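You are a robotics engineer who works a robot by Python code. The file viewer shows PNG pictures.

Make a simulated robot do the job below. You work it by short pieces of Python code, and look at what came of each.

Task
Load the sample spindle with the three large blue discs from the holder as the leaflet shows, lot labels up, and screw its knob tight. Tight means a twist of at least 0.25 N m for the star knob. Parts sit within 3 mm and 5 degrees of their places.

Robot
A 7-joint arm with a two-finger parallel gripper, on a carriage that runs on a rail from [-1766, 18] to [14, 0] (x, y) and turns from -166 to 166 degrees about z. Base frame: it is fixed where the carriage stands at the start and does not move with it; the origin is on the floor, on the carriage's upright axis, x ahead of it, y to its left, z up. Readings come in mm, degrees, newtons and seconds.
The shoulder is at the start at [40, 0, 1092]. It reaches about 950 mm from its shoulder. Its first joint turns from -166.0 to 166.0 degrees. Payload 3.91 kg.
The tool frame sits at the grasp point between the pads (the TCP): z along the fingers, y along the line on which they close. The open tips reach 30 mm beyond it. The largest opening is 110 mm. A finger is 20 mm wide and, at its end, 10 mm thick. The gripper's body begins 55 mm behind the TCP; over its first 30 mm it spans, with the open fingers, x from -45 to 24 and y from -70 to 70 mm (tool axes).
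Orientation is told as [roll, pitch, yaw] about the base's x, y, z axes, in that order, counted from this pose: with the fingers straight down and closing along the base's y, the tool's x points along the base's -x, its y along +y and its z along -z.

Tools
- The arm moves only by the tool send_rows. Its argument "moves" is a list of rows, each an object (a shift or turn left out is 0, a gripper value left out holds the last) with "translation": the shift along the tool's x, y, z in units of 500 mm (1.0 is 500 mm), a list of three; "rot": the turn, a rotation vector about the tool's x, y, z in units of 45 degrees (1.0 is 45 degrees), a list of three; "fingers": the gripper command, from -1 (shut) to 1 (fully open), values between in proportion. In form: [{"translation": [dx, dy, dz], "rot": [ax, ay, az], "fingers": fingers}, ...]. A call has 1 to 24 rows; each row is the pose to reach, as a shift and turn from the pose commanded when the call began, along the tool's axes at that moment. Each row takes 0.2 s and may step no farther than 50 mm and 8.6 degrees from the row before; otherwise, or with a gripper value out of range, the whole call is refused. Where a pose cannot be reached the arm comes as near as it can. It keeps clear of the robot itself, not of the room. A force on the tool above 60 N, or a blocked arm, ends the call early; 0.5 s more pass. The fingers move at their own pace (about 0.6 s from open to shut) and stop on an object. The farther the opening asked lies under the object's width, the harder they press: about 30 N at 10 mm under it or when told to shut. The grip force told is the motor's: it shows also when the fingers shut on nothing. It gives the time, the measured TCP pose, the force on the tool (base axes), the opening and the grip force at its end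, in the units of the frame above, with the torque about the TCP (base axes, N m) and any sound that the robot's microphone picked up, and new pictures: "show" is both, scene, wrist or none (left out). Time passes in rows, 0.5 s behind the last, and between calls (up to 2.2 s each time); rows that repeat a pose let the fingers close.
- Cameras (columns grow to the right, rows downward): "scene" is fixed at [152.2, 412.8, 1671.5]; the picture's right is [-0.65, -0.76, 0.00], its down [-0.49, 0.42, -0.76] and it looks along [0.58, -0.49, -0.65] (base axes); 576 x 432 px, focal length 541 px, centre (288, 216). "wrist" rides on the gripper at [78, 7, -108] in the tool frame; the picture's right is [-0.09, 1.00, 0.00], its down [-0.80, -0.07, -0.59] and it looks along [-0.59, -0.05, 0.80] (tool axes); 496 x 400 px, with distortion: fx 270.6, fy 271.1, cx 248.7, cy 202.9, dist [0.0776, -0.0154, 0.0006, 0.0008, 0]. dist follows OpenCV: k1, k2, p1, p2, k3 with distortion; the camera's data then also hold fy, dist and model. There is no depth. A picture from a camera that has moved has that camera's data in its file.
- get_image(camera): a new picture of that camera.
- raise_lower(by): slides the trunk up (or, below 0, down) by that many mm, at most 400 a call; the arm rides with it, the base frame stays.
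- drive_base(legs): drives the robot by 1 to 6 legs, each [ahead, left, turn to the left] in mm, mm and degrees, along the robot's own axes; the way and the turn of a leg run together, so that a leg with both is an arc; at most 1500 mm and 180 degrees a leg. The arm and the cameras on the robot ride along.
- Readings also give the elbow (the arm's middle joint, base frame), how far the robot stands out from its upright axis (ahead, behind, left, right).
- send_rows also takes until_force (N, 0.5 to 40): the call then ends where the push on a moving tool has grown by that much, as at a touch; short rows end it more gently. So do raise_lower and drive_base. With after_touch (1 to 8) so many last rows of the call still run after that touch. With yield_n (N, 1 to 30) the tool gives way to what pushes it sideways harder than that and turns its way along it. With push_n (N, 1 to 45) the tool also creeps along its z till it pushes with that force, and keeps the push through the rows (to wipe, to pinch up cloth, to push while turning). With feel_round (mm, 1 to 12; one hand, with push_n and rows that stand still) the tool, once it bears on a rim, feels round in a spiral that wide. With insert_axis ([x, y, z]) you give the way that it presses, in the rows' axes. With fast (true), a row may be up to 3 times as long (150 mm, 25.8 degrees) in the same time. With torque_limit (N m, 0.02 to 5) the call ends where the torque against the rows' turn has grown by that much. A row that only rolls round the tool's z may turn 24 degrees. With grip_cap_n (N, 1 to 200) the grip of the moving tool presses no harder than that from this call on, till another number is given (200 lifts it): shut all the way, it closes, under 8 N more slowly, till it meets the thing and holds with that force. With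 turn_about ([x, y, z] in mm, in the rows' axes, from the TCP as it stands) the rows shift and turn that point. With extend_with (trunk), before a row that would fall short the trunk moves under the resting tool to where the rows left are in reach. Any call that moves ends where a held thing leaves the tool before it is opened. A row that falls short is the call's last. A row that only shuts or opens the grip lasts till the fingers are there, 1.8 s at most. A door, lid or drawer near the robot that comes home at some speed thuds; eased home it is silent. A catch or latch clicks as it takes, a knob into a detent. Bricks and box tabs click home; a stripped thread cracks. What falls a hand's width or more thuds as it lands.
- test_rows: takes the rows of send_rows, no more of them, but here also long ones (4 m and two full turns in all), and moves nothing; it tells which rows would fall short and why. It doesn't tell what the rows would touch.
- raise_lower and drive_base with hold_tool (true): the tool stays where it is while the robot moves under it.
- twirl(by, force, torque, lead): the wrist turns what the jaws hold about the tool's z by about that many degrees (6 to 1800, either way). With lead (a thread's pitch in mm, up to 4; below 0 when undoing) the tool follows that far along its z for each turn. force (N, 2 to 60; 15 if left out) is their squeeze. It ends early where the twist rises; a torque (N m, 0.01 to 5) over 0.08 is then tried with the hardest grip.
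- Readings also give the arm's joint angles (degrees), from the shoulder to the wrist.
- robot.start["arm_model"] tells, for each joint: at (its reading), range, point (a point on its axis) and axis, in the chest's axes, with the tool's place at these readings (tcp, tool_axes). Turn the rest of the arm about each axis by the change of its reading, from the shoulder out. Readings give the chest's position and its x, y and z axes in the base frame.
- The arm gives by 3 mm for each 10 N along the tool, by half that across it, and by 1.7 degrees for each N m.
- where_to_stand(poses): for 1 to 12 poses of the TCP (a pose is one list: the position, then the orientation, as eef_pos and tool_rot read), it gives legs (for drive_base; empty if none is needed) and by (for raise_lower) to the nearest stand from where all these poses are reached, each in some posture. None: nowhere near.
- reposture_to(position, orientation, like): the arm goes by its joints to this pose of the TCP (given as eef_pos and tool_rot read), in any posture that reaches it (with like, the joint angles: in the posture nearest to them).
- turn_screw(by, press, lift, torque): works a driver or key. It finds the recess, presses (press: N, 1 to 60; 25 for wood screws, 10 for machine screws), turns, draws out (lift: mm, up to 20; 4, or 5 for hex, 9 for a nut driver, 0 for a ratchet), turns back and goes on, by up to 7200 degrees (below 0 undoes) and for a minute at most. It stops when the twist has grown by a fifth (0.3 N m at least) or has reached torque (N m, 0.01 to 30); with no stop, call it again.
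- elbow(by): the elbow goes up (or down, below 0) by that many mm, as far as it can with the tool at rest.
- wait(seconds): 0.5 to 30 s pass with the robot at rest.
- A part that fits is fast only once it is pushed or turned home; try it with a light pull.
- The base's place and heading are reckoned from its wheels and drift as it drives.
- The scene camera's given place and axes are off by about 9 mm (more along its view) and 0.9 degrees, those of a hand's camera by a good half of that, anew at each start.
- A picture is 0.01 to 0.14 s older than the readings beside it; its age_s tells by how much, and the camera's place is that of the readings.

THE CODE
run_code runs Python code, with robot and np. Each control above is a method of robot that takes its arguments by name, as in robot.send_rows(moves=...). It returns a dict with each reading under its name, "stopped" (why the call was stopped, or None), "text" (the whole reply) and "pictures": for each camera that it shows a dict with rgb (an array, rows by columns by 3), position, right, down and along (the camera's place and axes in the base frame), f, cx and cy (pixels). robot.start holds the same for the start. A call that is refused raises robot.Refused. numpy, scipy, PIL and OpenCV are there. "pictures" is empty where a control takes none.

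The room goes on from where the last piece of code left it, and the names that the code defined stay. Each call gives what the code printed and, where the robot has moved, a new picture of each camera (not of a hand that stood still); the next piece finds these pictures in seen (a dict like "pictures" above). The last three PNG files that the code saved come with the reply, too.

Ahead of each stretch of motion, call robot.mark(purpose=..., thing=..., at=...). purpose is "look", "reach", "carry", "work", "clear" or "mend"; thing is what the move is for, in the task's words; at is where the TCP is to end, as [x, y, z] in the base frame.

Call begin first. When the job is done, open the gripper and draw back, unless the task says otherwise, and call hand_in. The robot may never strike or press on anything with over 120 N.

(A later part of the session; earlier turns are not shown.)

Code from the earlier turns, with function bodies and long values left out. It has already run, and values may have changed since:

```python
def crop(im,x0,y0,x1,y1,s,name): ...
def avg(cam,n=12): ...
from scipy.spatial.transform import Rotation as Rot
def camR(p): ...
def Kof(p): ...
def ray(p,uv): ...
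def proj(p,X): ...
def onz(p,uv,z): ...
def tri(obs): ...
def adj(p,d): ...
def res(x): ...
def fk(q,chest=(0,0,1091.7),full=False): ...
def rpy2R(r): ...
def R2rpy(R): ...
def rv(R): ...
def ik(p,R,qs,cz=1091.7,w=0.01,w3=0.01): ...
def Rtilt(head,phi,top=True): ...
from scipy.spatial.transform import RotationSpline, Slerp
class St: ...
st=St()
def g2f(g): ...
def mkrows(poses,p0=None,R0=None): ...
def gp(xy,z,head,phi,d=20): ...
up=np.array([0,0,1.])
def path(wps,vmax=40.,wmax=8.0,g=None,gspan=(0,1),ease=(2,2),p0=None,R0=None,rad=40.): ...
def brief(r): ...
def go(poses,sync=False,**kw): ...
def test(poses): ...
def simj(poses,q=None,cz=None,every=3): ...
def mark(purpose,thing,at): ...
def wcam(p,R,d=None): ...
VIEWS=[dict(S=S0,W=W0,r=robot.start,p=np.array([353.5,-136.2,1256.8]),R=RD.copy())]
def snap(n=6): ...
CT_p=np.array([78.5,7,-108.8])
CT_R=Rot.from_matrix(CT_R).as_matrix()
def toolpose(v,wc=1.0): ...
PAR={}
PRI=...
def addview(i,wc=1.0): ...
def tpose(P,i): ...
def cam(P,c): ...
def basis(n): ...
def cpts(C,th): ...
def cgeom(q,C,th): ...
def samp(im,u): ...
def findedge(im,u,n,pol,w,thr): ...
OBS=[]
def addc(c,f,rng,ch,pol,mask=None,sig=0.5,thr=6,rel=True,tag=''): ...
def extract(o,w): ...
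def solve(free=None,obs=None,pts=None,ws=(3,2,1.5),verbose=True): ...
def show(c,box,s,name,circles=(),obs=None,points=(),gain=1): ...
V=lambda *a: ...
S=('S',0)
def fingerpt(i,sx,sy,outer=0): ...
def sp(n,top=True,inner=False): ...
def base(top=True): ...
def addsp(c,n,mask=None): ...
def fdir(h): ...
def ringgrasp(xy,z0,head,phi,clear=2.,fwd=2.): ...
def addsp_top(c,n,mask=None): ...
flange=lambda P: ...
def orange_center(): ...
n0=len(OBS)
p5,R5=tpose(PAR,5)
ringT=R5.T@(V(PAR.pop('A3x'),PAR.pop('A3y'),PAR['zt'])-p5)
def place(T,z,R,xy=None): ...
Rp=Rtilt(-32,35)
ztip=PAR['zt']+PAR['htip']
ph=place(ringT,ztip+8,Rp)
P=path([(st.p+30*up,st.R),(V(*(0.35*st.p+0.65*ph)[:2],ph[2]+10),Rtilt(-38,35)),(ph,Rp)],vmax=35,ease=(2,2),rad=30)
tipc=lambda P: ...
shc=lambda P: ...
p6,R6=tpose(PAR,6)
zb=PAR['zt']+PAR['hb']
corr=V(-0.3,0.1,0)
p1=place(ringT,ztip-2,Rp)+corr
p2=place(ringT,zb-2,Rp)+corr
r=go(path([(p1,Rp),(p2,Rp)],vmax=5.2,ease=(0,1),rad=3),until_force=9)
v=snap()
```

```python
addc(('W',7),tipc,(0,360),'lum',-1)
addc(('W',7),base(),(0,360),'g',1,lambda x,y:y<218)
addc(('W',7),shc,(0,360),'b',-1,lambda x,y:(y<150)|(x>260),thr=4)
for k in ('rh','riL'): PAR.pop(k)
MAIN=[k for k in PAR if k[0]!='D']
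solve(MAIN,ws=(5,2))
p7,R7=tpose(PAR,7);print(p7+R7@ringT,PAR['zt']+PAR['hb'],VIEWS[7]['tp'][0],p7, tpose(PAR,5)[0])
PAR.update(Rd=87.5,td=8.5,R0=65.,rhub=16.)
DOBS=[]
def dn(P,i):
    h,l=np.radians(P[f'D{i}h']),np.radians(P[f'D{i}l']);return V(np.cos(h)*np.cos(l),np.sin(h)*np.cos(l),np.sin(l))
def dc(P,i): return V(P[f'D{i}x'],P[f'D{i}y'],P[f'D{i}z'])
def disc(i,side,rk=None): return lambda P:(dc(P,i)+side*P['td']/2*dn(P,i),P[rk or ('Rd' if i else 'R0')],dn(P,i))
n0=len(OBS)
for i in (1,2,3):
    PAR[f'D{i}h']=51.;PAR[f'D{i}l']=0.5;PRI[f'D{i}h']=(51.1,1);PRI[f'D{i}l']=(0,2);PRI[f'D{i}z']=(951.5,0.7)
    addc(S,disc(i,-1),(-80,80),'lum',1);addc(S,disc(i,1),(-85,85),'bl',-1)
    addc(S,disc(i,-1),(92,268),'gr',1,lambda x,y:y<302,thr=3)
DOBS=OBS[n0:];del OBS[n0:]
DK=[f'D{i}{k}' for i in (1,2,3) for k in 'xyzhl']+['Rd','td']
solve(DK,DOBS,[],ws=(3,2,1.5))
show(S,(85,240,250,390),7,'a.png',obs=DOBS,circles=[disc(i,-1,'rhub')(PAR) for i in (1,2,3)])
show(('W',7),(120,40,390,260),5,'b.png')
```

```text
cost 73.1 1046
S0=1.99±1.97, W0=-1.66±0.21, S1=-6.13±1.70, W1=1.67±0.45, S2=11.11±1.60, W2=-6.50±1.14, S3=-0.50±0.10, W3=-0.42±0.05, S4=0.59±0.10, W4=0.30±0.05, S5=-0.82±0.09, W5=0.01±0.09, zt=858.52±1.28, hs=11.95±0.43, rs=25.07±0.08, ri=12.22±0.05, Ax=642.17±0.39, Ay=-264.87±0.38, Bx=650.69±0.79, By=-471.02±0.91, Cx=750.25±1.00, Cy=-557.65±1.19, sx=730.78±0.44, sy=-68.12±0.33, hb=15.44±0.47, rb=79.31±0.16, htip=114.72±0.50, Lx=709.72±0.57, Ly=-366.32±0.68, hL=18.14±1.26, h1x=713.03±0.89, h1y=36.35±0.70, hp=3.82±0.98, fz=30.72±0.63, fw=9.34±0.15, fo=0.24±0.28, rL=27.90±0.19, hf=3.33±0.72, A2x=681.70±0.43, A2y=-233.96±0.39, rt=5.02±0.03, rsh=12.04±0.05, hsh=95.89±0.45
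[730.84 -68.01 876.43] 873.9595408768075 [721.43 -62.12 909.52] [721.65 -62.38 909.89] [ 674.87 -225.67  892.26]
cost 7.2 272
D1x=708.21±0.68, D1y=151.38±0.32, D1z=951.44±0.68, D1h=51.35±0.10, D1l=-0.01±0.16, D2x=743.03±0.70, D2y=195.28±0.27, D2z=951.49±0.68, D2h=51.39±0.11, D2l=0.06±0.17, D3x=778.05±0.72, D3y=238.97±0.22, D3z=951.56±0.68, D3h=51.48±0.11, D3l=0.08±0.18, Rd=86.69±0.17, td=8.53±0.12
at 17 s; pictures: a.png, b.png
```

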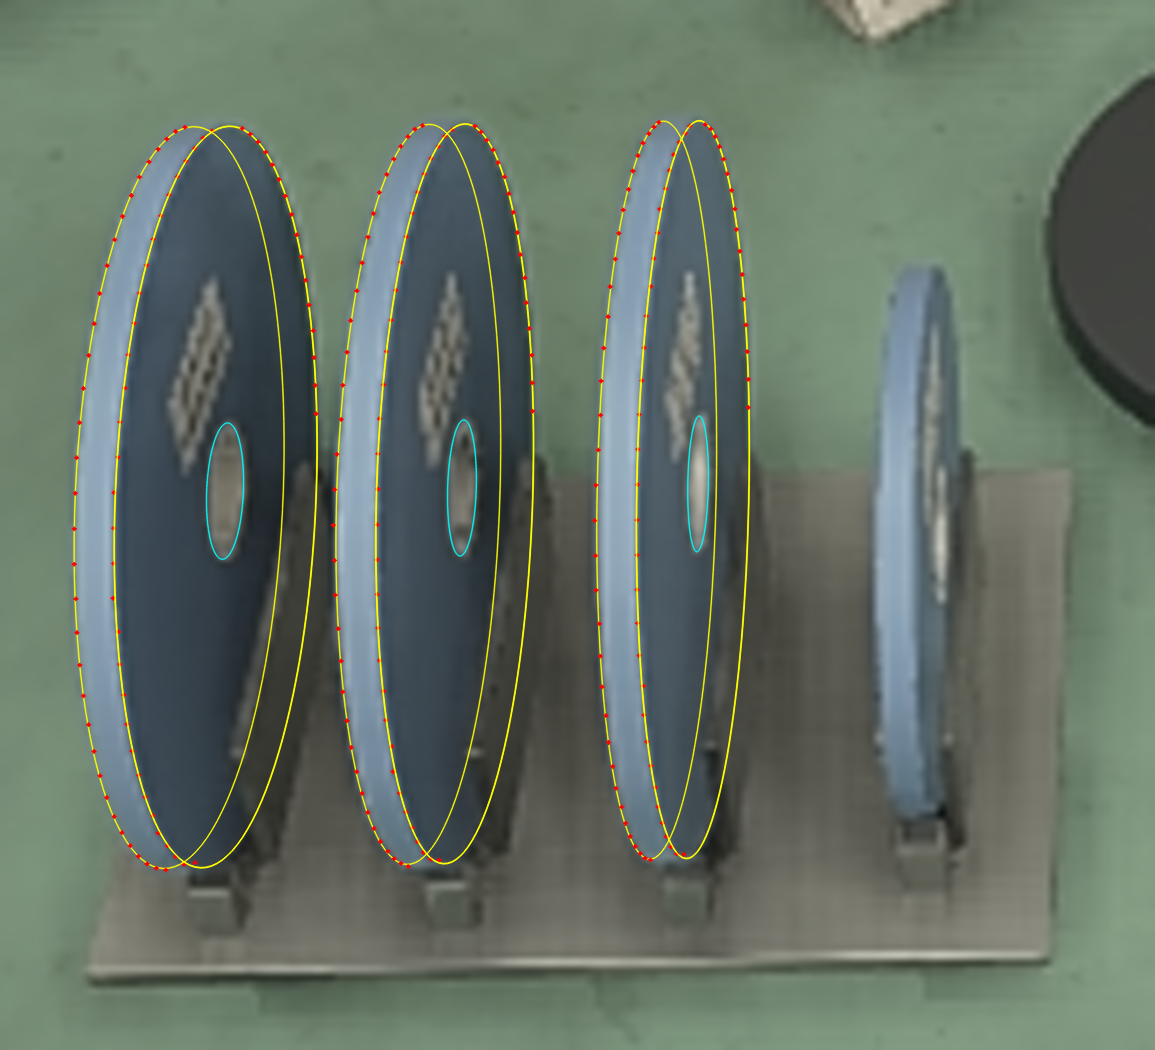

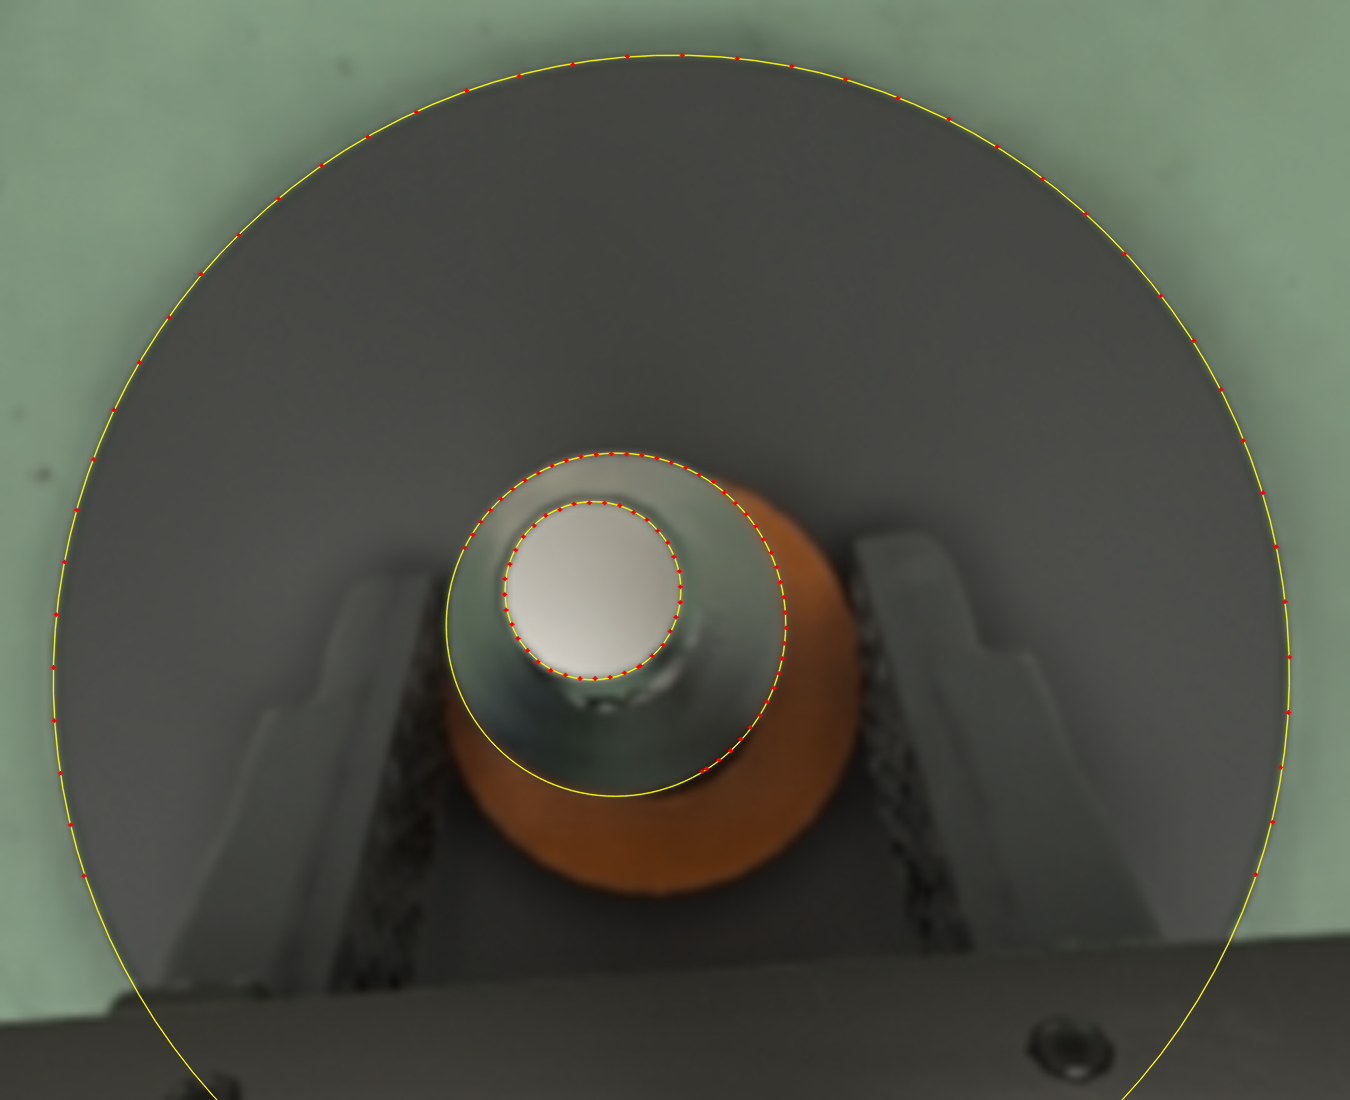

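```python
ct=wcam(np.zeros(3),np.eye(3),[PAR[f'W{i}'] for i in range(6)])
for uv in [(943,438),(1000,445),(1028,505),(1062,508),(1100,572),(1170,678)]:
    d=ray(ct,V(*uv)/3);print(ct['position']+d*(9.5-ct['position'][0])/d[0])
for uv in [(1448/3,100+535/3),(85/3,100+585/3),(495,312),(0,345),(40,312)]:
    d=ray(ct,uv);print('body',ct['position']+d*(24-ct['position'][0])/d[0])
print('leaflet',onz(cam(PAR,('W',7)),(55,38),PAR['zt']),onz(cam(PAR,S),(348.3,170.3),PAR['zt']))
HD=-38.6;PHI=30;DEP=32
def discgrasp(i,back=0):
    R=Rtilt(HD,PHI);return dc(PAR,i)-(PAR['Rd']-DEP+30.5+back)*R[:,2],R
def Rflat(h,dip=0.):
    z=np.cos(np.radians(dip))*fdir(h)-np.sin(np.radians(dip))*up;x=fdir(h+90);return np.array([x,np.cross(z,x),z]).T
discT=V(0,0,PAR['Rd']-DEP+30.5)
def pathT(T,wps,p0=None,R0=None,**kw):
    """like path, but the waypoints are those of tool point T"""
    p0=st.p if p0 is None else p0;R0=st.R if R0 is None else R0
    return [(p-R@T,R,g) for p,R,g in path(wps,p0=p0+R0@T,R0=R0,**kw)]
def boxpts(x,y,z,s=8):
    g=np.array(np.meshgrid(*[np.linspace(a,b,max(2,int((b-a)/s)+1)) for a,b in (x,y,z)])).reshape(3,-1).T;return g
def handpts(gap):
    h=gap/2
    return np.vstack([boxpts((-10,10),(h,h+10),(10,31)),boxpts((-10,10),(-h-10,-h),(10,31)),boxpts((-10,10),(h,h+17),(-55,12)),boxpts((-10,10),(-h-17,-h),(-55,12)),boxpts((-25,25),(-74,74),(-135,-55),12),boxpts((-55,0),(-22,22),(-135,-60),12),boxpts((25,112),(-12,26),(-150,-95),12),boxpts((-48,48),(-48,48),(-250,-135),16)])
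def discpts(T):
    th=np.radians(np.arange(0,360,5));return np.vstack([T+np.c_[r*np.cos(th),0*th+y,r*np.sin(th)] for r in (87,70,50,30) for y in (-4,4)])
def cyl_d(X,c,n,R,h):
    d=X-c;a=d@n;r=np.linalg.norm(d-np.outer(a,n),axis=1);u=np.abs(a)-h;w=r-R
    return (np.hypot(np.maximum(u,0),np.maximum(w,0))+np.minimum(np.maximum(u,w),0)).min()
ND=fdir(51.4)
def clear(poses,left,held=None,gap=40,stack=None,p0=None,R0=None):
    out={};prev=(st.p if p0 is None else p0,st.R if R0 is None else R0)
    for k,P in enumerate(poses):
        if len(P)>2 and P[2] is not None: gap=max(P[2],8)
        L=handpts(gap); L=L if held is None else np.vstack([L,held])
        for u in (.5,1):
            p=prev[0]*(1-u)+P[0]*u;R=prev[1]@Rot.from_rotvec(np.radians(rv(prev[1].T@P[1]))*u).as_matrix();X=L@R.T+p
            d={f'D{i}':cyl_d(X,dc(PAR,i),ND,87 if i else 66,4.5) for i in left}
            d['table']=X[:,2].min()-PAR['zt'];d['shaft']=cyl_d(X,V(PAR['sx'],PAR['sy'],PAR['zt']+57),up,12,58)
            d['leaflet']=(860+(X[:,2]-PAR['zt'])*0.3-X[:,0]).min()
            if stack: d['stack']=cyl_d(X,V(PAR['sx'],PAR['sy'],PAR['zt']+stack/2),up,87,stack/2)
            for n,val in d.items():
                if n not in out or val<out[n][0]: out[n]=(round(float(val),1),k)
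        prev=P
    return out
ztip=PAR['zt']+PAR['htip']
ph,Rg=discgrasp(1,DEP+22);pg,_=discgrasp(1)
Pa=path([(st.p+25*up-5*fdir(-32),st.R),(V(665,-28,1030),st.R),(ph-70*ND+4*up,Rg),(ph,Rg)],vmax=38,ease=(2,2),rad=45)
print(len(Pa),clear(Pa,[0,1,2,3],gap=62));q=simj(Pa)
Pb=path([(pg,Rg)],p0=ph,R0=Rg,vmax=20);q=simj(Pb,q)
def carrydisc(i,pg,Rg,T,Rf,zf):
    c=pg+Rg@T;e=fdir(HD);sl=Slerp([0,1],Rot.from_matrix([Rg,Rf]));S_=V(PAR['sx'],PAR['sy'],zf)
    c1=c+70*up-12*e;c2=c+150*up-35*e-12*ND
    c3=V(*(0.15*c2+0.85*S_)[:2],zf+45)
    return pathT(T,[(c1,Rg),(c2,sl(0.08).as_matrix()),(c3,sl(0.92).as_matrix()),(S_,Rf)],p0=pg,R0=Rg,vmax=32,wmax=7.5,ease=(3,2),rad=30)
for h in (-20,):
    Rf=Rflat(h);Pc=carrydisc(1,pg,Rg,discT,Rf,ztip+18);print(len(Pc),clear(Pc,[0,2,3],discpts(discT),8,p0=pg,R0=Rg));q2=simj(Pc,q,every=2)
    Pd=path([(place(discT,PAR['zt']+80,Rf),Rf)],p0=Pc[-1][0],R0=Rf);simj(Pd,q2);print(clear(Pd,[0,2,3],None,8,p0=Pc[-1][0],R0=Rf))
    print(test(Pa+Pb+Pc+Pd))
```

```text
[ 9.5  38.3  30.92]
[ 9.5  47.82 25.95]
[ 9.5  46.85  3.66]
[ 9.5  51.73  1.87]
[  9.5   51.41 -16.56]
[  9.5   51.7  -39.49]
body [ 24.    54.52 -73.62]
body [ 24.   -55.6  -71.03]
body [ 24.    51.44 -81.74]
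body [ 24.   -53.34 -83.43]
body [ 24.   -49.41 -76.19]
leaflet [888.46 -15.58 858.52] [ 892.05 -442.32  858.52]
13 {'D0': (30.7, 7), 'D1': (21.6, 10), 'D2': (23.5, 12), 'D3': (69.8, 12), 'table': (21.9, 0), 'shaft': (11.1, 0), 'leaflet': (105.8, 0)}
0 [719. -61. 917.] [  5.  48.   7.  89. -64.  25. -94.] dq 1.0 e 0.0
3 [ 680.  -37. 1000.] [  5.  35.  11.  97. -58.  30. -99.] dq 5.0 e 0.0
6 [ 643.   39. 1048.] [ -1.  29.  14.  99. -51.  40. -97.] dq 4.0 e 0.0
9 [ 618.  137. 1073.] [-10.  29.  16.  94. -45.  52. -91.] dq 4.0 e 0.0
12 [ 654.  195. 1072.] [-16.  37.  15.  81. -44.  59. -92.] dq 3.0 e 0.0
0 [ 656.  193. 1067.] [-16.  37.  15.  81. -44.  58. -92.] dq 1.0 e 0.0
3 [ 673.  180. 1030.] [-16.  41.  13.  80. -45.  54. -92.] dq 1.0 e 0.0
4 [ 675.  178. 1025.] [-16.  41.  12.  80. -45.  53. -92.] dq 1.0 e 0.0
22 {'D0': (9.5, 8), 'D2': (30.5, 0), 'D3': (65.9, 0), 'table': (9.8, 0), 'shaft': (22.6, 21), 'leaflet': (80.8, 21)}
0 [ 674.  179. 1033.] [-16.  41.  12.  80. -44.  54. -92.] dq 1.0 e 0.0
2 [ 669.  183. 1072.] [-16.  38.  12.  78. -42.  58. -95.] dq 2.0 e 0.0
4 [ 652.  191. 1132.] [ -19.   34.   12.   76.  -42.   64. -100.] dq 3.0 e 0.0
6 [ 639.  190. 1165.] [ -21.   31.   11.   77.  -46.   68. -105.] dq 3.0 e 0.0
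8 [ 640.  168. 1146.] [ -24.   30.    8.   84.  -56.   65. -108.] dq 5.0 e 0.0
10 [ 641.  142. 1126.] [ -25.   30.    5.   92.  -68.   62. -108.] dq 6.0 e 0.0
12 [ 641.  113. 1104.] [ -27.   30.    1.  101.  -83.   59. -106.] dq 8.0 e 0.0
14 [ 642.   81. 1083.] [ -27.   32.   -3.  109. -100.   58. -101.] dq 9.0 e 0.0
16 [ 643.   45. 1062.] [ -25.   34.   -6.  116. -119.   60.  -96.] dq 10.0 e 0.0
18 [ 645.    6. 1040.] [ -21.   38.  -10.  121. -138.   65.  -92.] dq 9.0 e 0.0
20 [ 650.  -31. 1000.] [ -17.   45.  -13.  121. -150.   72.  -88.] dq 5.0 e 0.0
21 [651. -39. 991.] [ -16.   46.  -14.  121. -153.   74.  -87.] dq 2.0 e 0.0
0 [651. -39. 978.] [ -16.   48.  -13.  120. -152.   75.  -87.] dq 2.0 e 0.0
2 [651. -39. 939.] [ -15.   54.  -12.  118. -152.   78.  -86.] dq 2.0 e 0.0
{'D0': (49.3, 0), 'D2': (160.3, 0), 'D3': (216.3, 0), 'table': (6.0, 2), 'shaft': (42.2, 2), 'leaflet': (196.5, 2)}
every row is in reach
at 17 s; pictures: scene, wrist
```

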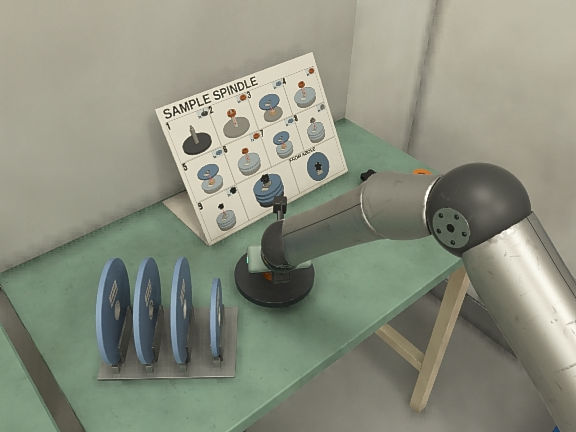

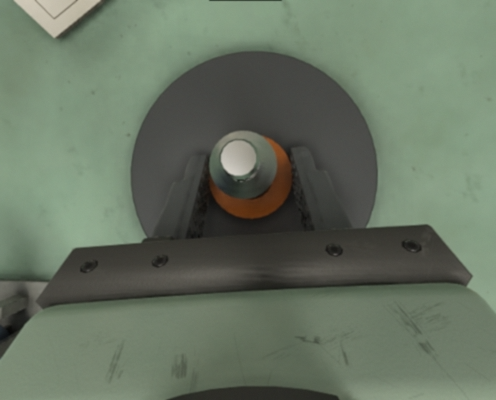

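```python
def handpts(gap):
    h=gap/2
    return np.vstack([boxpts((-10,10),(h,h+10),(4,31)),boxpts((-10,10),(-h-10,-h),(4,31)),boxpts((-10,10),(h,h+15),(-55,4)),boxpts((-10,10),(-h-15,-h),(-55,4)),boxpts((-25,25),(-58,58),(-135,-55),12),boxpts((-55,0),(-22,22),(-135,-60),12),boxpts((25,112),(-12,26),(-150,-95),12),boxpts((-48,48),(-48,48),(-250,-135),16)])
ph,Rg=discgrasp(1,DEP+24);pg,_=discgrasp(1)
p_up=V(668,-30,1030)
mark('clear','first orange spacer',st.p+20*up)
r=go([(st.p+1.5*up,st.R,64),(st.p+2*up,st.R,64),(st.p+8*up,st.R,64),(st.p+20*up-3*fdir(-32),st.R,64)])
Pa=path([(p_up,st.R),(ph-65*ND+4*up,Rg),(ph,Rg)],vmax=38,ease=(1,2),rad=45,g=44,gspan=(0.35,1))
print(clear(Pa,[0,1,2,3],gap=62))
mark('reach','first large blue disc',pg)
r=go(Pa); v=snap(); addview(8)
show(('W',8),(0,0,496,260),3,'a.png',circles=[disc(i,s_)(PAR) for i in (1,2,3) for s_ in (-1,1)])
PAR.update(Px=PAR['sx'],Py=PAR['sy'])
show(('S',8),(230,225,320,315),12,'b.png',circles=[base()(PAR),(V(PAR['sx'],PAR['sy'],PAR['zt']+PAR['hb']),25),(V(PAR['sx'],PAR['sy'],PAR['zt']+PAR['hb']+12),25)])
```

```text
{'stopped': None, 'clock': 18.6, 'eef_pos': [718.6, -60.5, 926.3], 'tool_rot': [-0.1, 35.2, 147.9], 'ft_force': [-0.1, 0.2, 0.1], 'moment': [-0.04, -0.01, 0.01], 'finger_gap': 63.5, 'grasp_force': 0.0, 'joint angles': [5.2, 46.6, 7.8, 89.6, -63.2, 25.6, -95.0], 'chest position': [1.6, 0.7, 1092.2]}
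  >> ["joints allow a turn about the tool's z of: [360.0, -80.0]"]
  err [-0.3   0.5   0.58] [-0.04 -0.21 -0.04]
{'D0': (33.6, 6), 'D1': (24.4, 10), 'D2': (30.2, 11), 'D3': (79.0, 11), 'table': (43.8, 0), 'shaft': (18.7, 0), 'leaflet': (117.7, 0)}
{'stopped': None, 'clock': 21.4, 'eef_pos': [652.5, 193.9, 1073.6], 'tool_rot': [-0.1, 29.8, 141.3], 'ft_force': [0.3, -0.5, -0.5], 'moment': [-0.02, -0.01, 0.0], 'finger_gap': 43.6, 'grasp_force': 0.0, 'joint angles': [-13.0, 37.2, 19.8, 80.5, -46.5, 59.9, -90.8], 'chest position': [1.7, 0.7, 1092.3]}
  >> ["joints allow a turn about the tool's z of: [320.0, -90.0]"]
  err [-0.53 -1.53 -0.12] [ 0.19  0.1  -0.05]
view 8
at 21 s; pictures: scene, wrist, a.png, b.png
```

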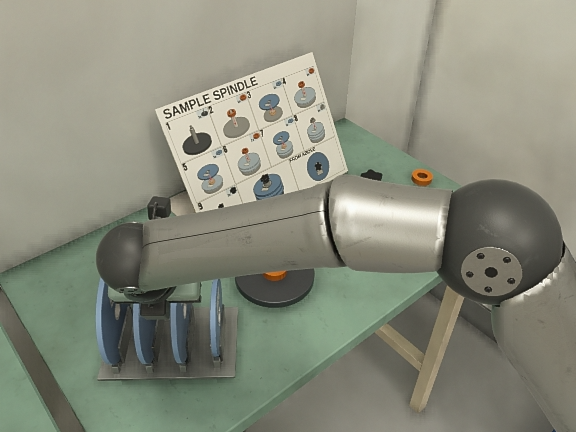

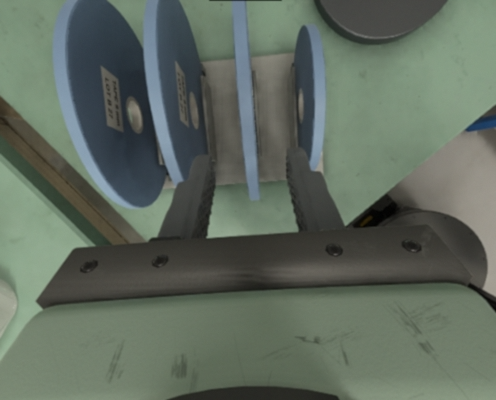

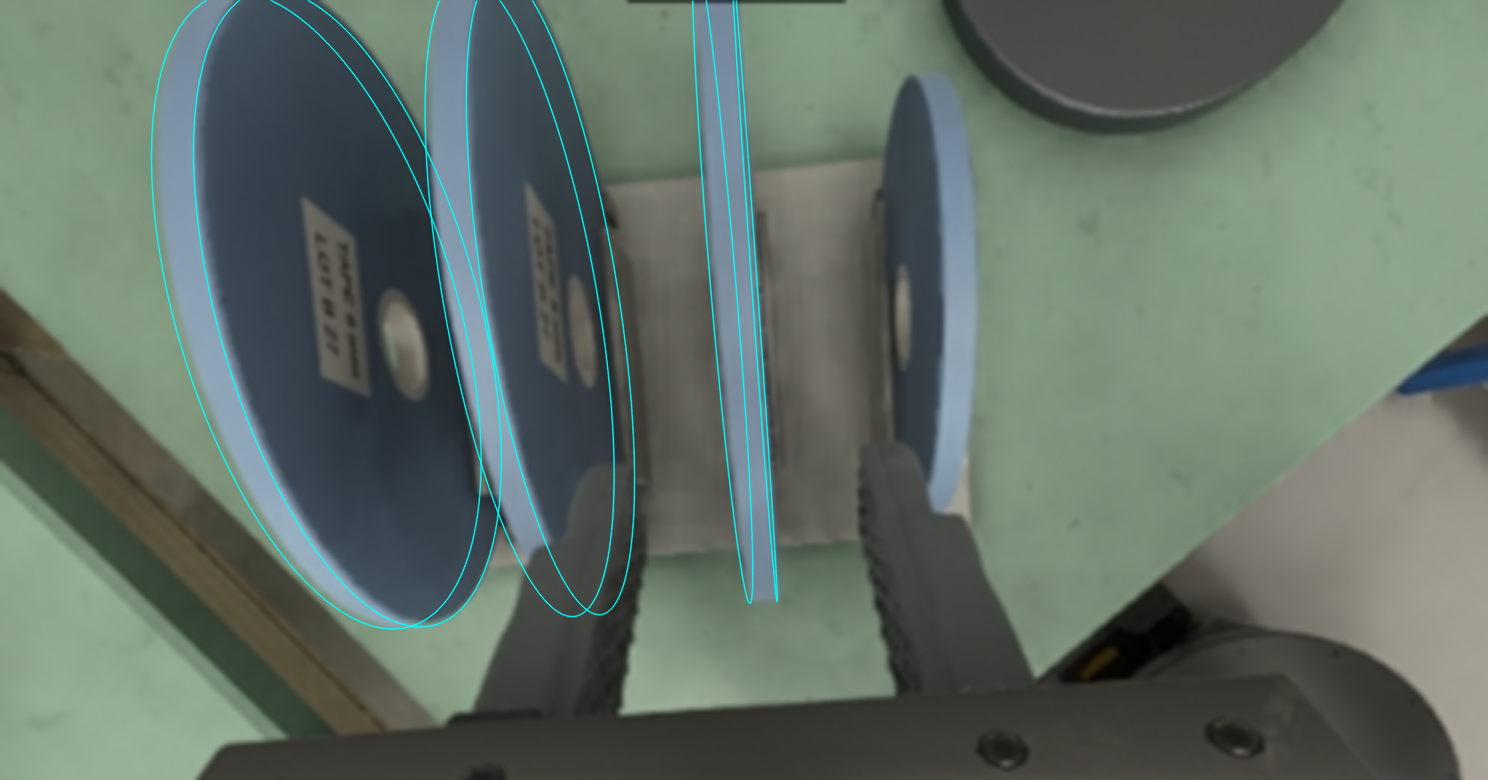

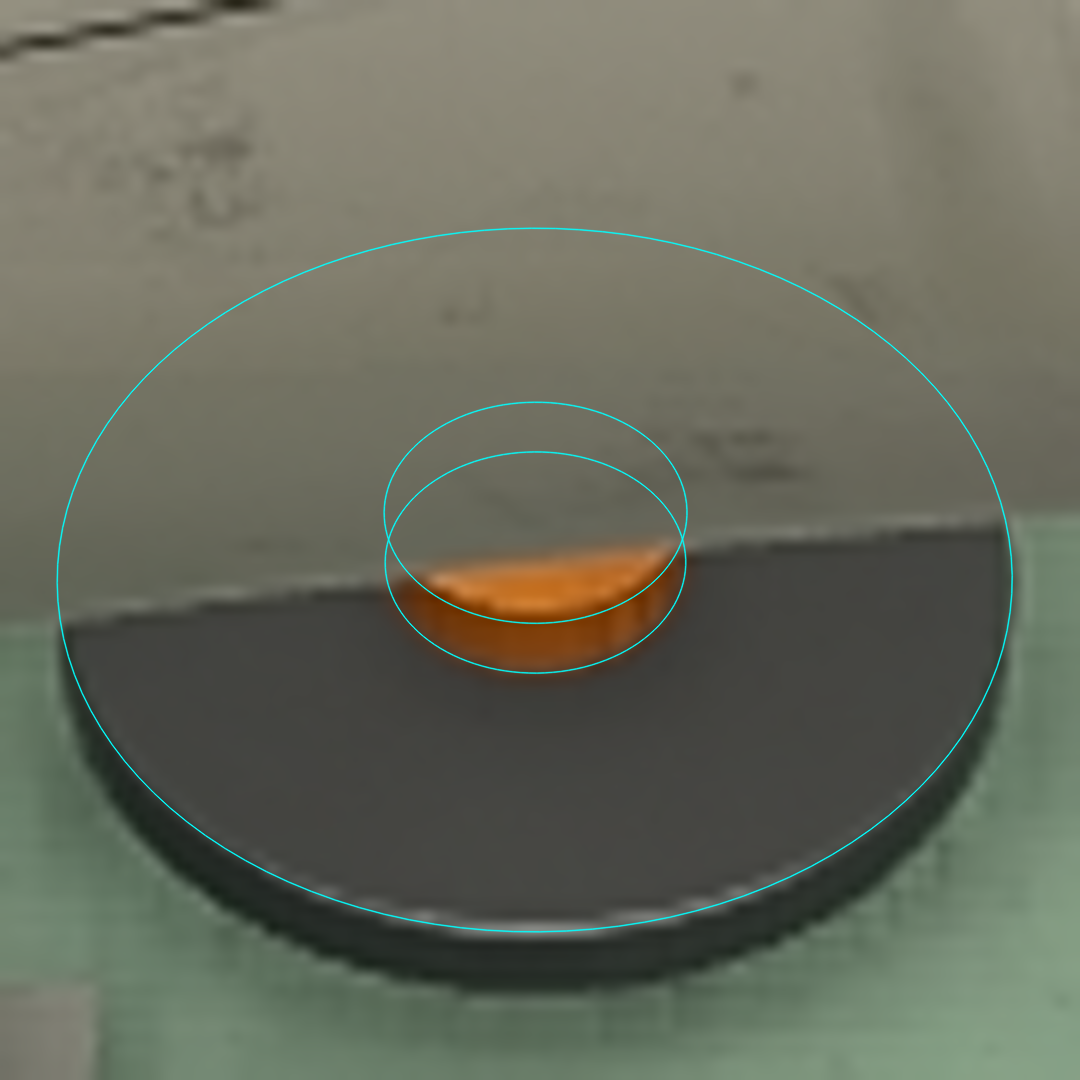

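```python
def toolpose(v,wc=1.0):
    r=v['r'];R1=rpy2R(r['tool_rot']);p1=np.array(r['eef_pos'])
    R2=Rot.from_matrix(camR(v['W'])@CT_R.T).as_matrix();cz=r['chest position'][2];cz=1091.7 if abs(cz-1091.7)<2.5 else cz
    p3,R3=fk(r['joint angles'],(0.2,-0.3,cz))
    R=Rot.from_matrix([R1,R2,R3,v['R']]).mean([1,1,2,wc+1e-6]).as_matrix()
    p2=v['W']['position']-R@CT_p
    return (p1+p2+2*p3+wc*v['p'])/(4+wc),R
addview(8)
W8=('W',8);n0=len(OBS)
for i in (2,3):
    m=(lambda x,y:(x<175)) if i==3 else (lambda x,y:(y<150)|(x<175))
    addc(W8,disc(i,-1),(-58,58),'lum',1,m);addc(W8,disc(i,1),(-58,58),'b',-1,m)
addc(W8,disc(3,-1),(68,292),'g',1,lambda x,y:(x<138)|((y>192)&(x<166)))
addc(W8,disc(2,-1),(68,292),'g',1,lambda x,y:(y<58))
addc(W8,disc(1,1),(-50,50),'bl',-1,sig=.7)
addc(W8,base(False),(-60,50),'g',1,sig=1);addc(W8,base(),(40,80),'g',1,lambda x,y:x>420);addc(W8,base(),(-80,-30),'g',1,lambda x,y:x>420)
OBS+=DOBS
for i in (1,2,3): PRI[f'D{i}z']=(951.5,2)
solve(MAIN+DK+[f'v8_{k}' for k in range(6)],ws=(3.5,2))
show(W8,(0,0,496,260),3,'a.png');print(tpose(PAR,8)[0]-st.p)
```

```text
cost 106.9 1468
S0=2.55±1.33, W0=-1.63±0.20, S1=-6.76±1.45, W1=2.04±0.39, S2=11.61±1.19, W2=-7.39±0.84, S3=-0.50±0.08, W3=-0.41±0.05, S4=0.57±0.07, W4=0.30±0.05, S5=-0.82±0.07, W5=-0.02±0.07, zt=859.84±0.94, hs=11.80±0.42, rs=25.04±0.08, ri=12.21±0.05, Ax=641.94±0.35, Ay=-264.62±0.34, Bx=650.47±0.67, By=-470.35±0.75, Cx=749.86±0.82, Cy=-556.82±0.97, sx=730.34±0.36, sy=-68.02±0.30, hb=15.27±0.47, rb=79.25±0.13, htip=114.50±0.48, Lx=709.48±0.52, Ly=-365.93±0.64, hL=17.99±1.25, h1x=712.53±0.83, h1y=36.28±0.67, hp=3.80±0.97, fz=30.26±0.58, fw=9.36±0.14, fo=0.37±0.23, rL=27.87±0.18, hf=3.17±0.70, A2x=681.42±0.40, A2y=-233.72±0.36, rt=5.01±0.03, rsh=12.03±0.05, hsh=95.72±0.43, D1x=709.60±1.02, D1y=150.15±0.60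, D1z=950.17±1.28, D1h=51.37±0.11, D1l=-0.05±0.16, D2x=744.32±0.84, D2y=194.16±0.44, D2z=950.38±1.14, D2h=51.41±0.11, D2l=0.01±0.13, D3x=779.10±0.56, D3y=238.06±0.45, D3z=950.63±0.93, D3h=51.57±0.09, D3l=0.01±0.13, Rd=87.07±0.18, td=8.27±0.08
[ 0.19 -0.99  0.03]
at 21 s; pictures: a.png
```

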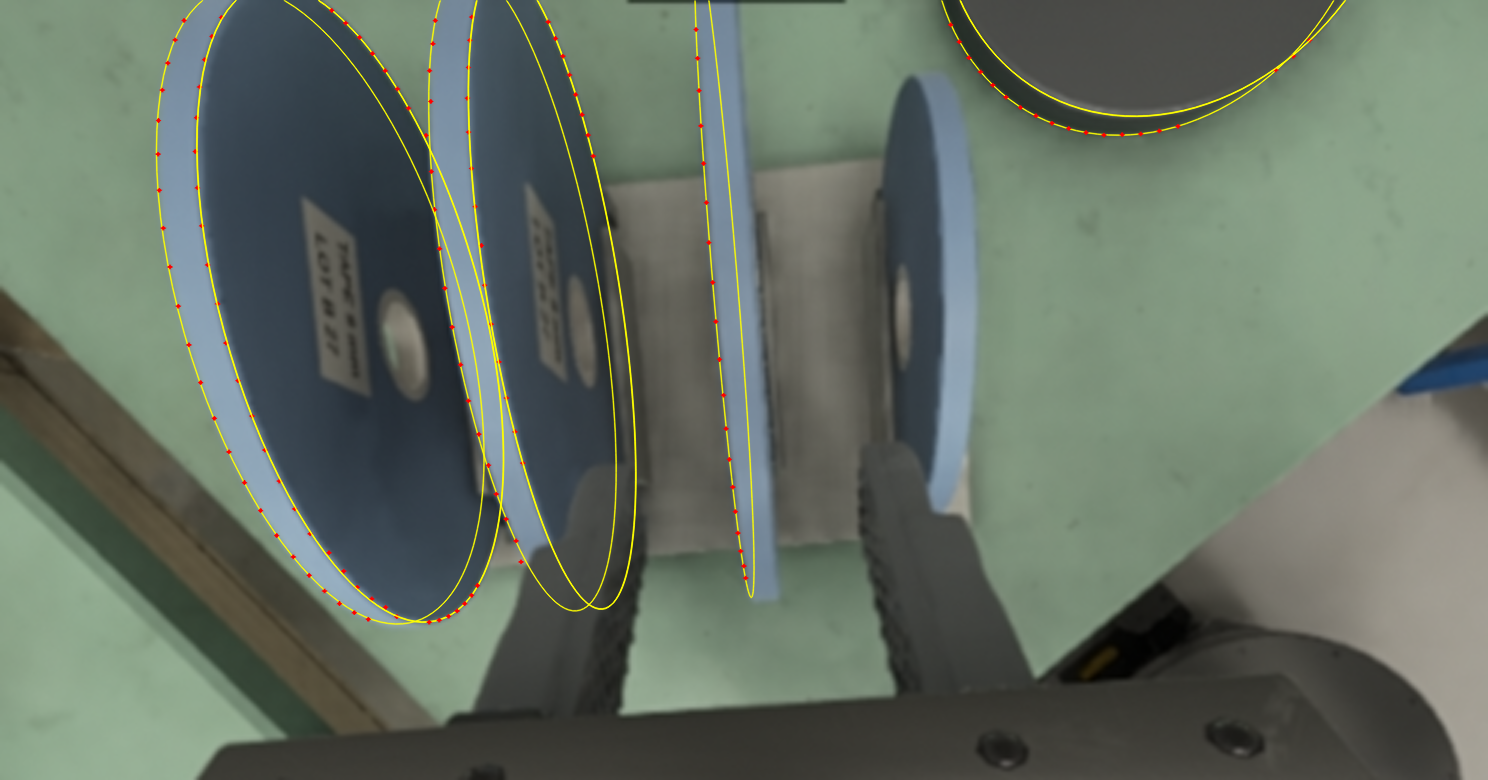

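```python
pg,Rg=discgrasp(1); pg=pg+0.3*ND
mark('reach','first large blue disc',pg)
r=go(path([(pg,Rg)],vmax=20,ease=(1,2),g=30,gspan=(0.6,1)))
def blue_col(row=130):
    im=robot.get_image(camera='wrist')['pictures']['wrist']['rgb'].astype(float)[row-3:row+3,215:285].mean(0)
    m=(im[:,2]>1.15*im[:,0])&(im[:,2]>1.05*im[:,1]);return 215.5+np.nonzero(m)[0]
b=blue_col();print(b)
if np.linalg.norm(r['ft_force'])<3 and len(b)>8:
    r=go([(st.p,st.R,0)])
v=snap(); addview(9)
show(('W',9),(0,0,496,260),3,'a.png',circles=[disc(i,s_)(PAR) for i in (1,2,3) for s_ in (-1,1)])
```

```text
{'stopped': None, 'clock': 22.8, 'eef_pos': [677.5, 177.0, 1023.9], 'tool_rot': [-0.2, 29.9, 141.3], 'ft_force': [-0.6, -0.2, 0.0], 'moment': [0.04, 0.01, 0.04], 'finger_gap': 29.8, 'grasp_force': 0.0, 'joint angles': [-11.0, 42.3, 19.6, 79.8, -50.0, 55.6, -89.2], 'chest position': [1.6, 0.6, 1091.7]}
  >> ["joints allow a turn about the tool's z of: [320.0, -90.0]"]
  err [ 1.15 -0.07 -0.37] [ 0.2  -0.03 -0.  ]
[235.5 236.5 237.5 238.5 239.5 240.5 241.5 242.5 243.5 244.5 245.5 246.5 247.5 248.5 249.5 250.5 251.5 252.5 253.5 254.5]
{'stopped': None, 'clock': 23.3, 'eef_pos': [677.8, 176.7, 1024.1], 'tool_rot': [-0.1, 29.9, 141.3], 'ft_force': [-1.0, -0.5, 0.9], 'moment': [-0.05, 0.05, -0.07], 'finger_gap': 8.5, 'grasp_force': 29.4, 'joint angles': [-11.0, 42.4, 19.5, 79.7, -49.9, 55.7, -89.3], 'chest position': [1.6, 0.7, 1091.7]}
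  >> ['mean force: [-0.37, -0.57, 0.01]', "joints allow a turn about the tool's z of: [320.0, -90.0]"]
  err [ 1.45 -0.37 -0.17] [ 0.13  0.02 -0.05]
view 9
at 23 s; pictures: scene, wrist, a.png
```

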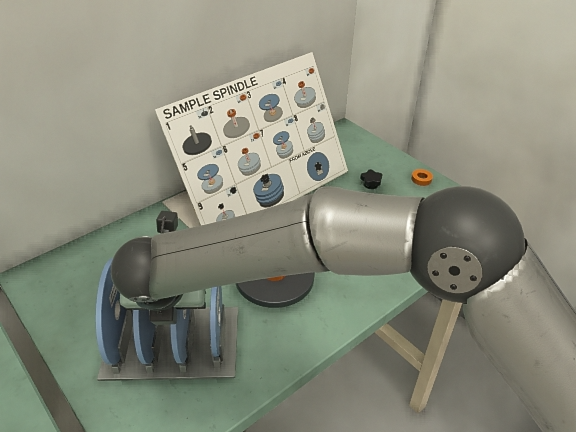

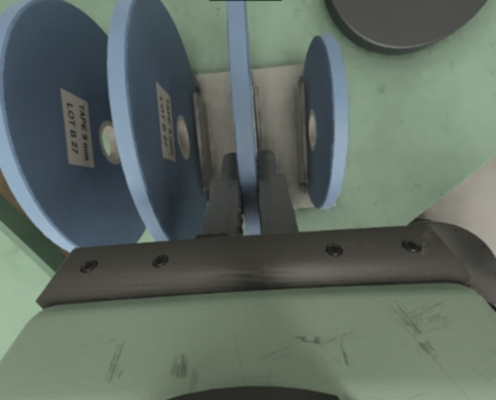

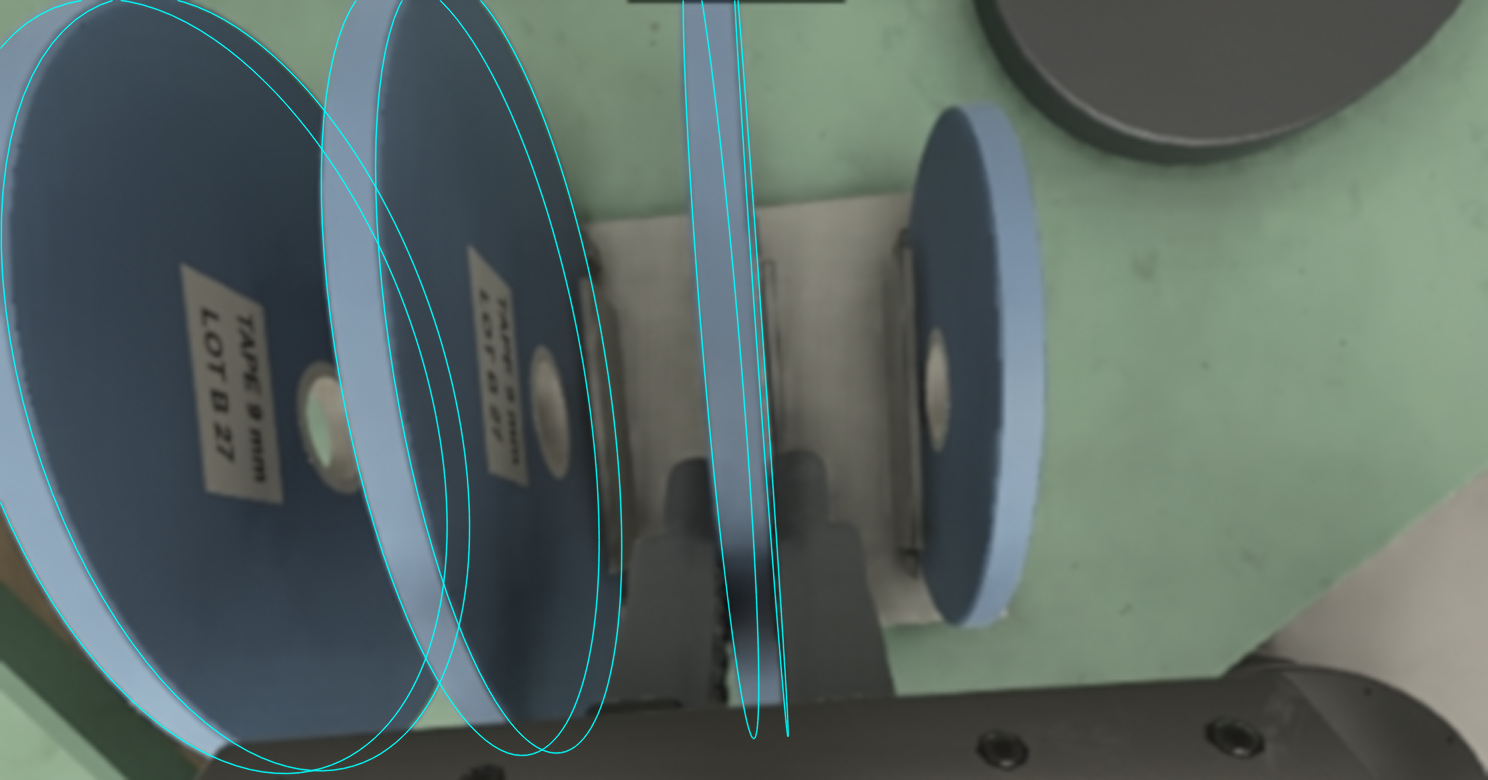

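```python
p9,R9=tpose(PAR,9);T1=R9.T@(dc(PAR,1)-p9);print(T1);T1[1]=0
e_=fdir(HD)
Rf=Rflat(-20); ztip=PAR['zt']+PAR['htip']
mark('carry','first large blue disc',place(T1,PAR['zt']+65,Rf))
r=go(path([(st.p+30*up-2*e_,st.R),(st.p+120*up-25*e_,st.R)],vmax=28,ease=(3,1)))
v=snap(); addview(10)
p_,R_=tpose(PAR,10)
def heldc(p,R,T): return [(p+R@(T+[0,k,0]),87.1,R[:,1]) for k in (-4.3,4.3)]+[(p+R@(T+[0,4.3,0]),16,R[:,1])]
show(('S',10),(85,180,250,390),5,'a.png',circles=heldc(p_,R_,T1))
show(('W',10),(150,0,350,260),4,'b.png',circles=heldc(p_,R_,T1)[:2])
```

```text
[-0.97  0.17 85.03]
{'stopped': None, 'clock': 25.1, 'eef_pos': [655.5, 192.7, 1144.6], 'tool_rot': [-0.2, 30.0, 141.3], 'ft_force': [0.0, 0.2, -2.4], 'moment': [0.02, 0.07, -0.01], 'finger_gap': 8.6, 'grasp_force': 30.1, 'joint angles': [-11.5, 34.4, 22.7, 73.9, -44.2, 67.6, -96.8], 'chest position': [1.7, 0.7, 1091.7]}
  >> ["joints allow a turn about the tool's z of: [320.0, -80.0]"]
  err [-1.32  0.03  0.33] [ 0.14 -0.11  0.  ]
view 10
at 25 s; pictures: scene, wrist, a.png, b.png
```

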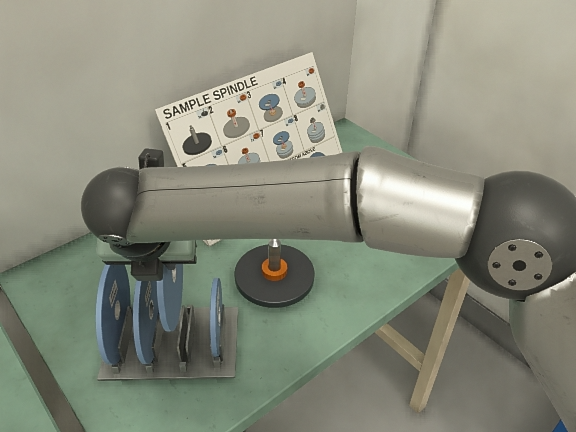

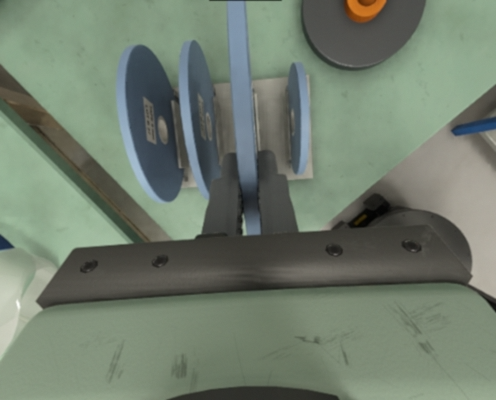

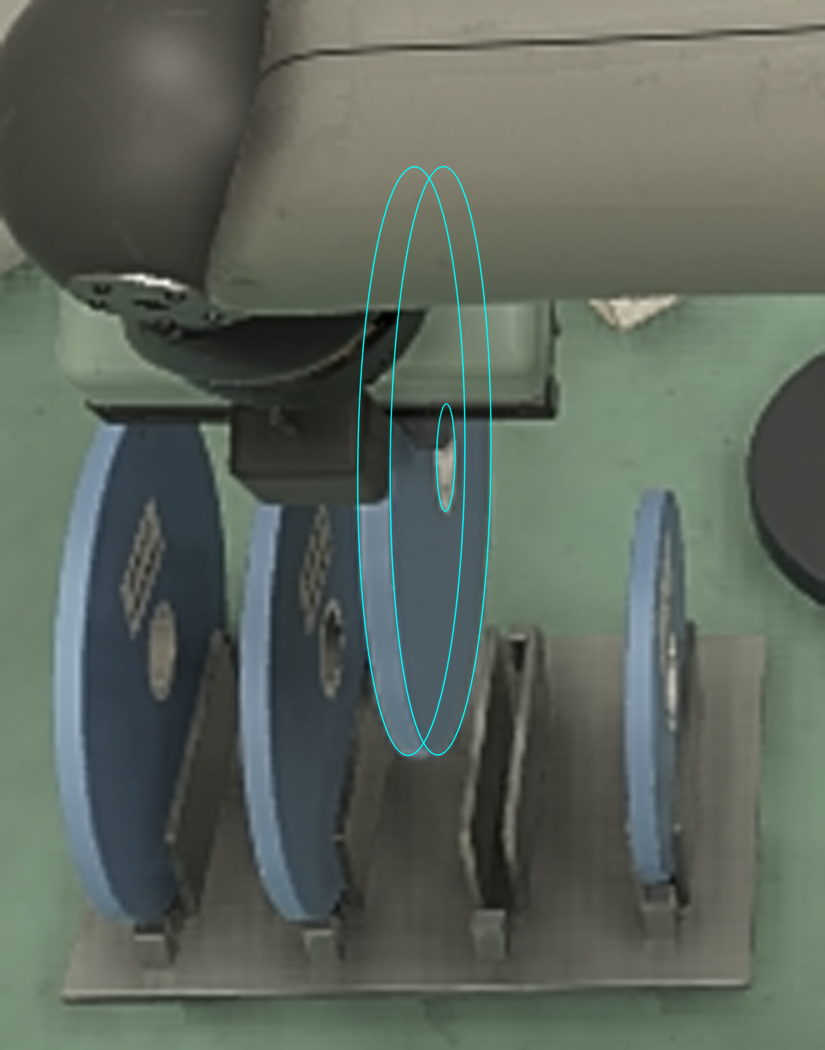

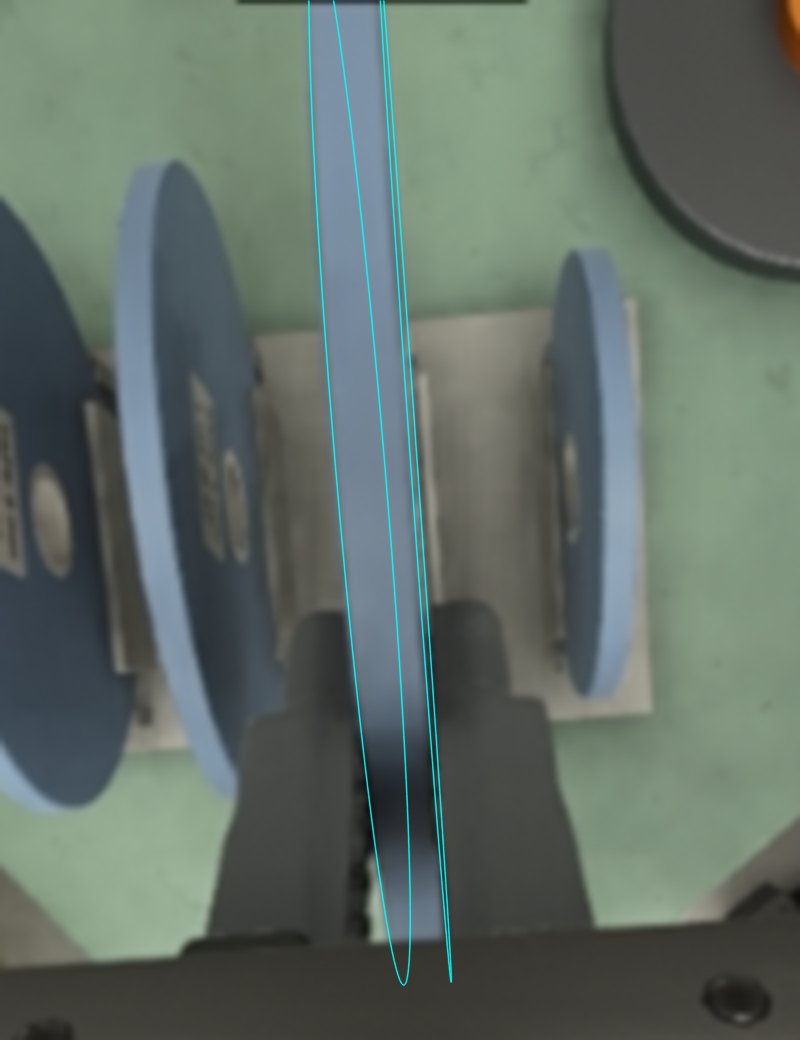

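```python
c=st.p+st.R@T1;sl=Slerp([0,1],Rot.from_matrix([st.R,Rf]));S_=V(PAR['sx'],PAR['sy'],ztip+16)
c2=c+48*up-15*e_-10*ND;c3=V(*(0.15*c2+0.85*S_)[:2],S_[2]+55)
Pc=pathT(T1,[(c2,sl(0.08).as_matrix()),(c3,sl(0.9).as_matrix()),(S_,Rf)],vmax=32,wmax=7.5,ease=(1,2),rad=30)
cl=clear(Pc,[0,2,3],discpts(T1),8);print(len(Pc),cl);t=test(Pc);print(t)
if min(v_[0] for v_ in cl.values())>15 and t.startswith('every'):
    r=go(Pc); v=snap(); addview(11)
    p_,R_=tpose(PAR,11)
    show(('S',11),(180,170,380,380),5,'a.png',circles=heldc(p_,R_,T1))
    show(('W',11),(100,0,400,260),4,'b.png',circles=heldc(p_,R_,T1)[:2]+[tipc(PAR),shc(PAR),base()(PAR)])
```

```text
18 {'D0': (23.7, 4), 'D2': (48.7, 0), 'D3': (104.7, 0), 'table': (72.5, 17), 'shaft': (21.4, 17), 'leaflet': (80.6, 17)}
every row is in reach
{'stopped': None, 'clock': 29.2, 'eef_pos': [651.4, -39.2, 988.9], 'tool_rot': [89.9, 0.0, -109.9], 'ft_force': [0.5, -0.9, -2.3], 'moment': [0.06, 0.15, 0.0], 'finger_gap': 8.6, 'grasp_force': 29.5, 'joint angles': [-10.5, 45.9, -7.2, 120.9, -153.9, 75.6, -91.2], 'chest position': [1.7, 0.7, 1092.0]}
  >> ["joints allow a turn about the tool's z of: [290.0, -170.0]"]
  err [ 0.63 -1.17 -1.44] [0.03 0.09 0.1 ]
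view 11
at 29 s; pictures: scene, wrist, a.png, b.png
```

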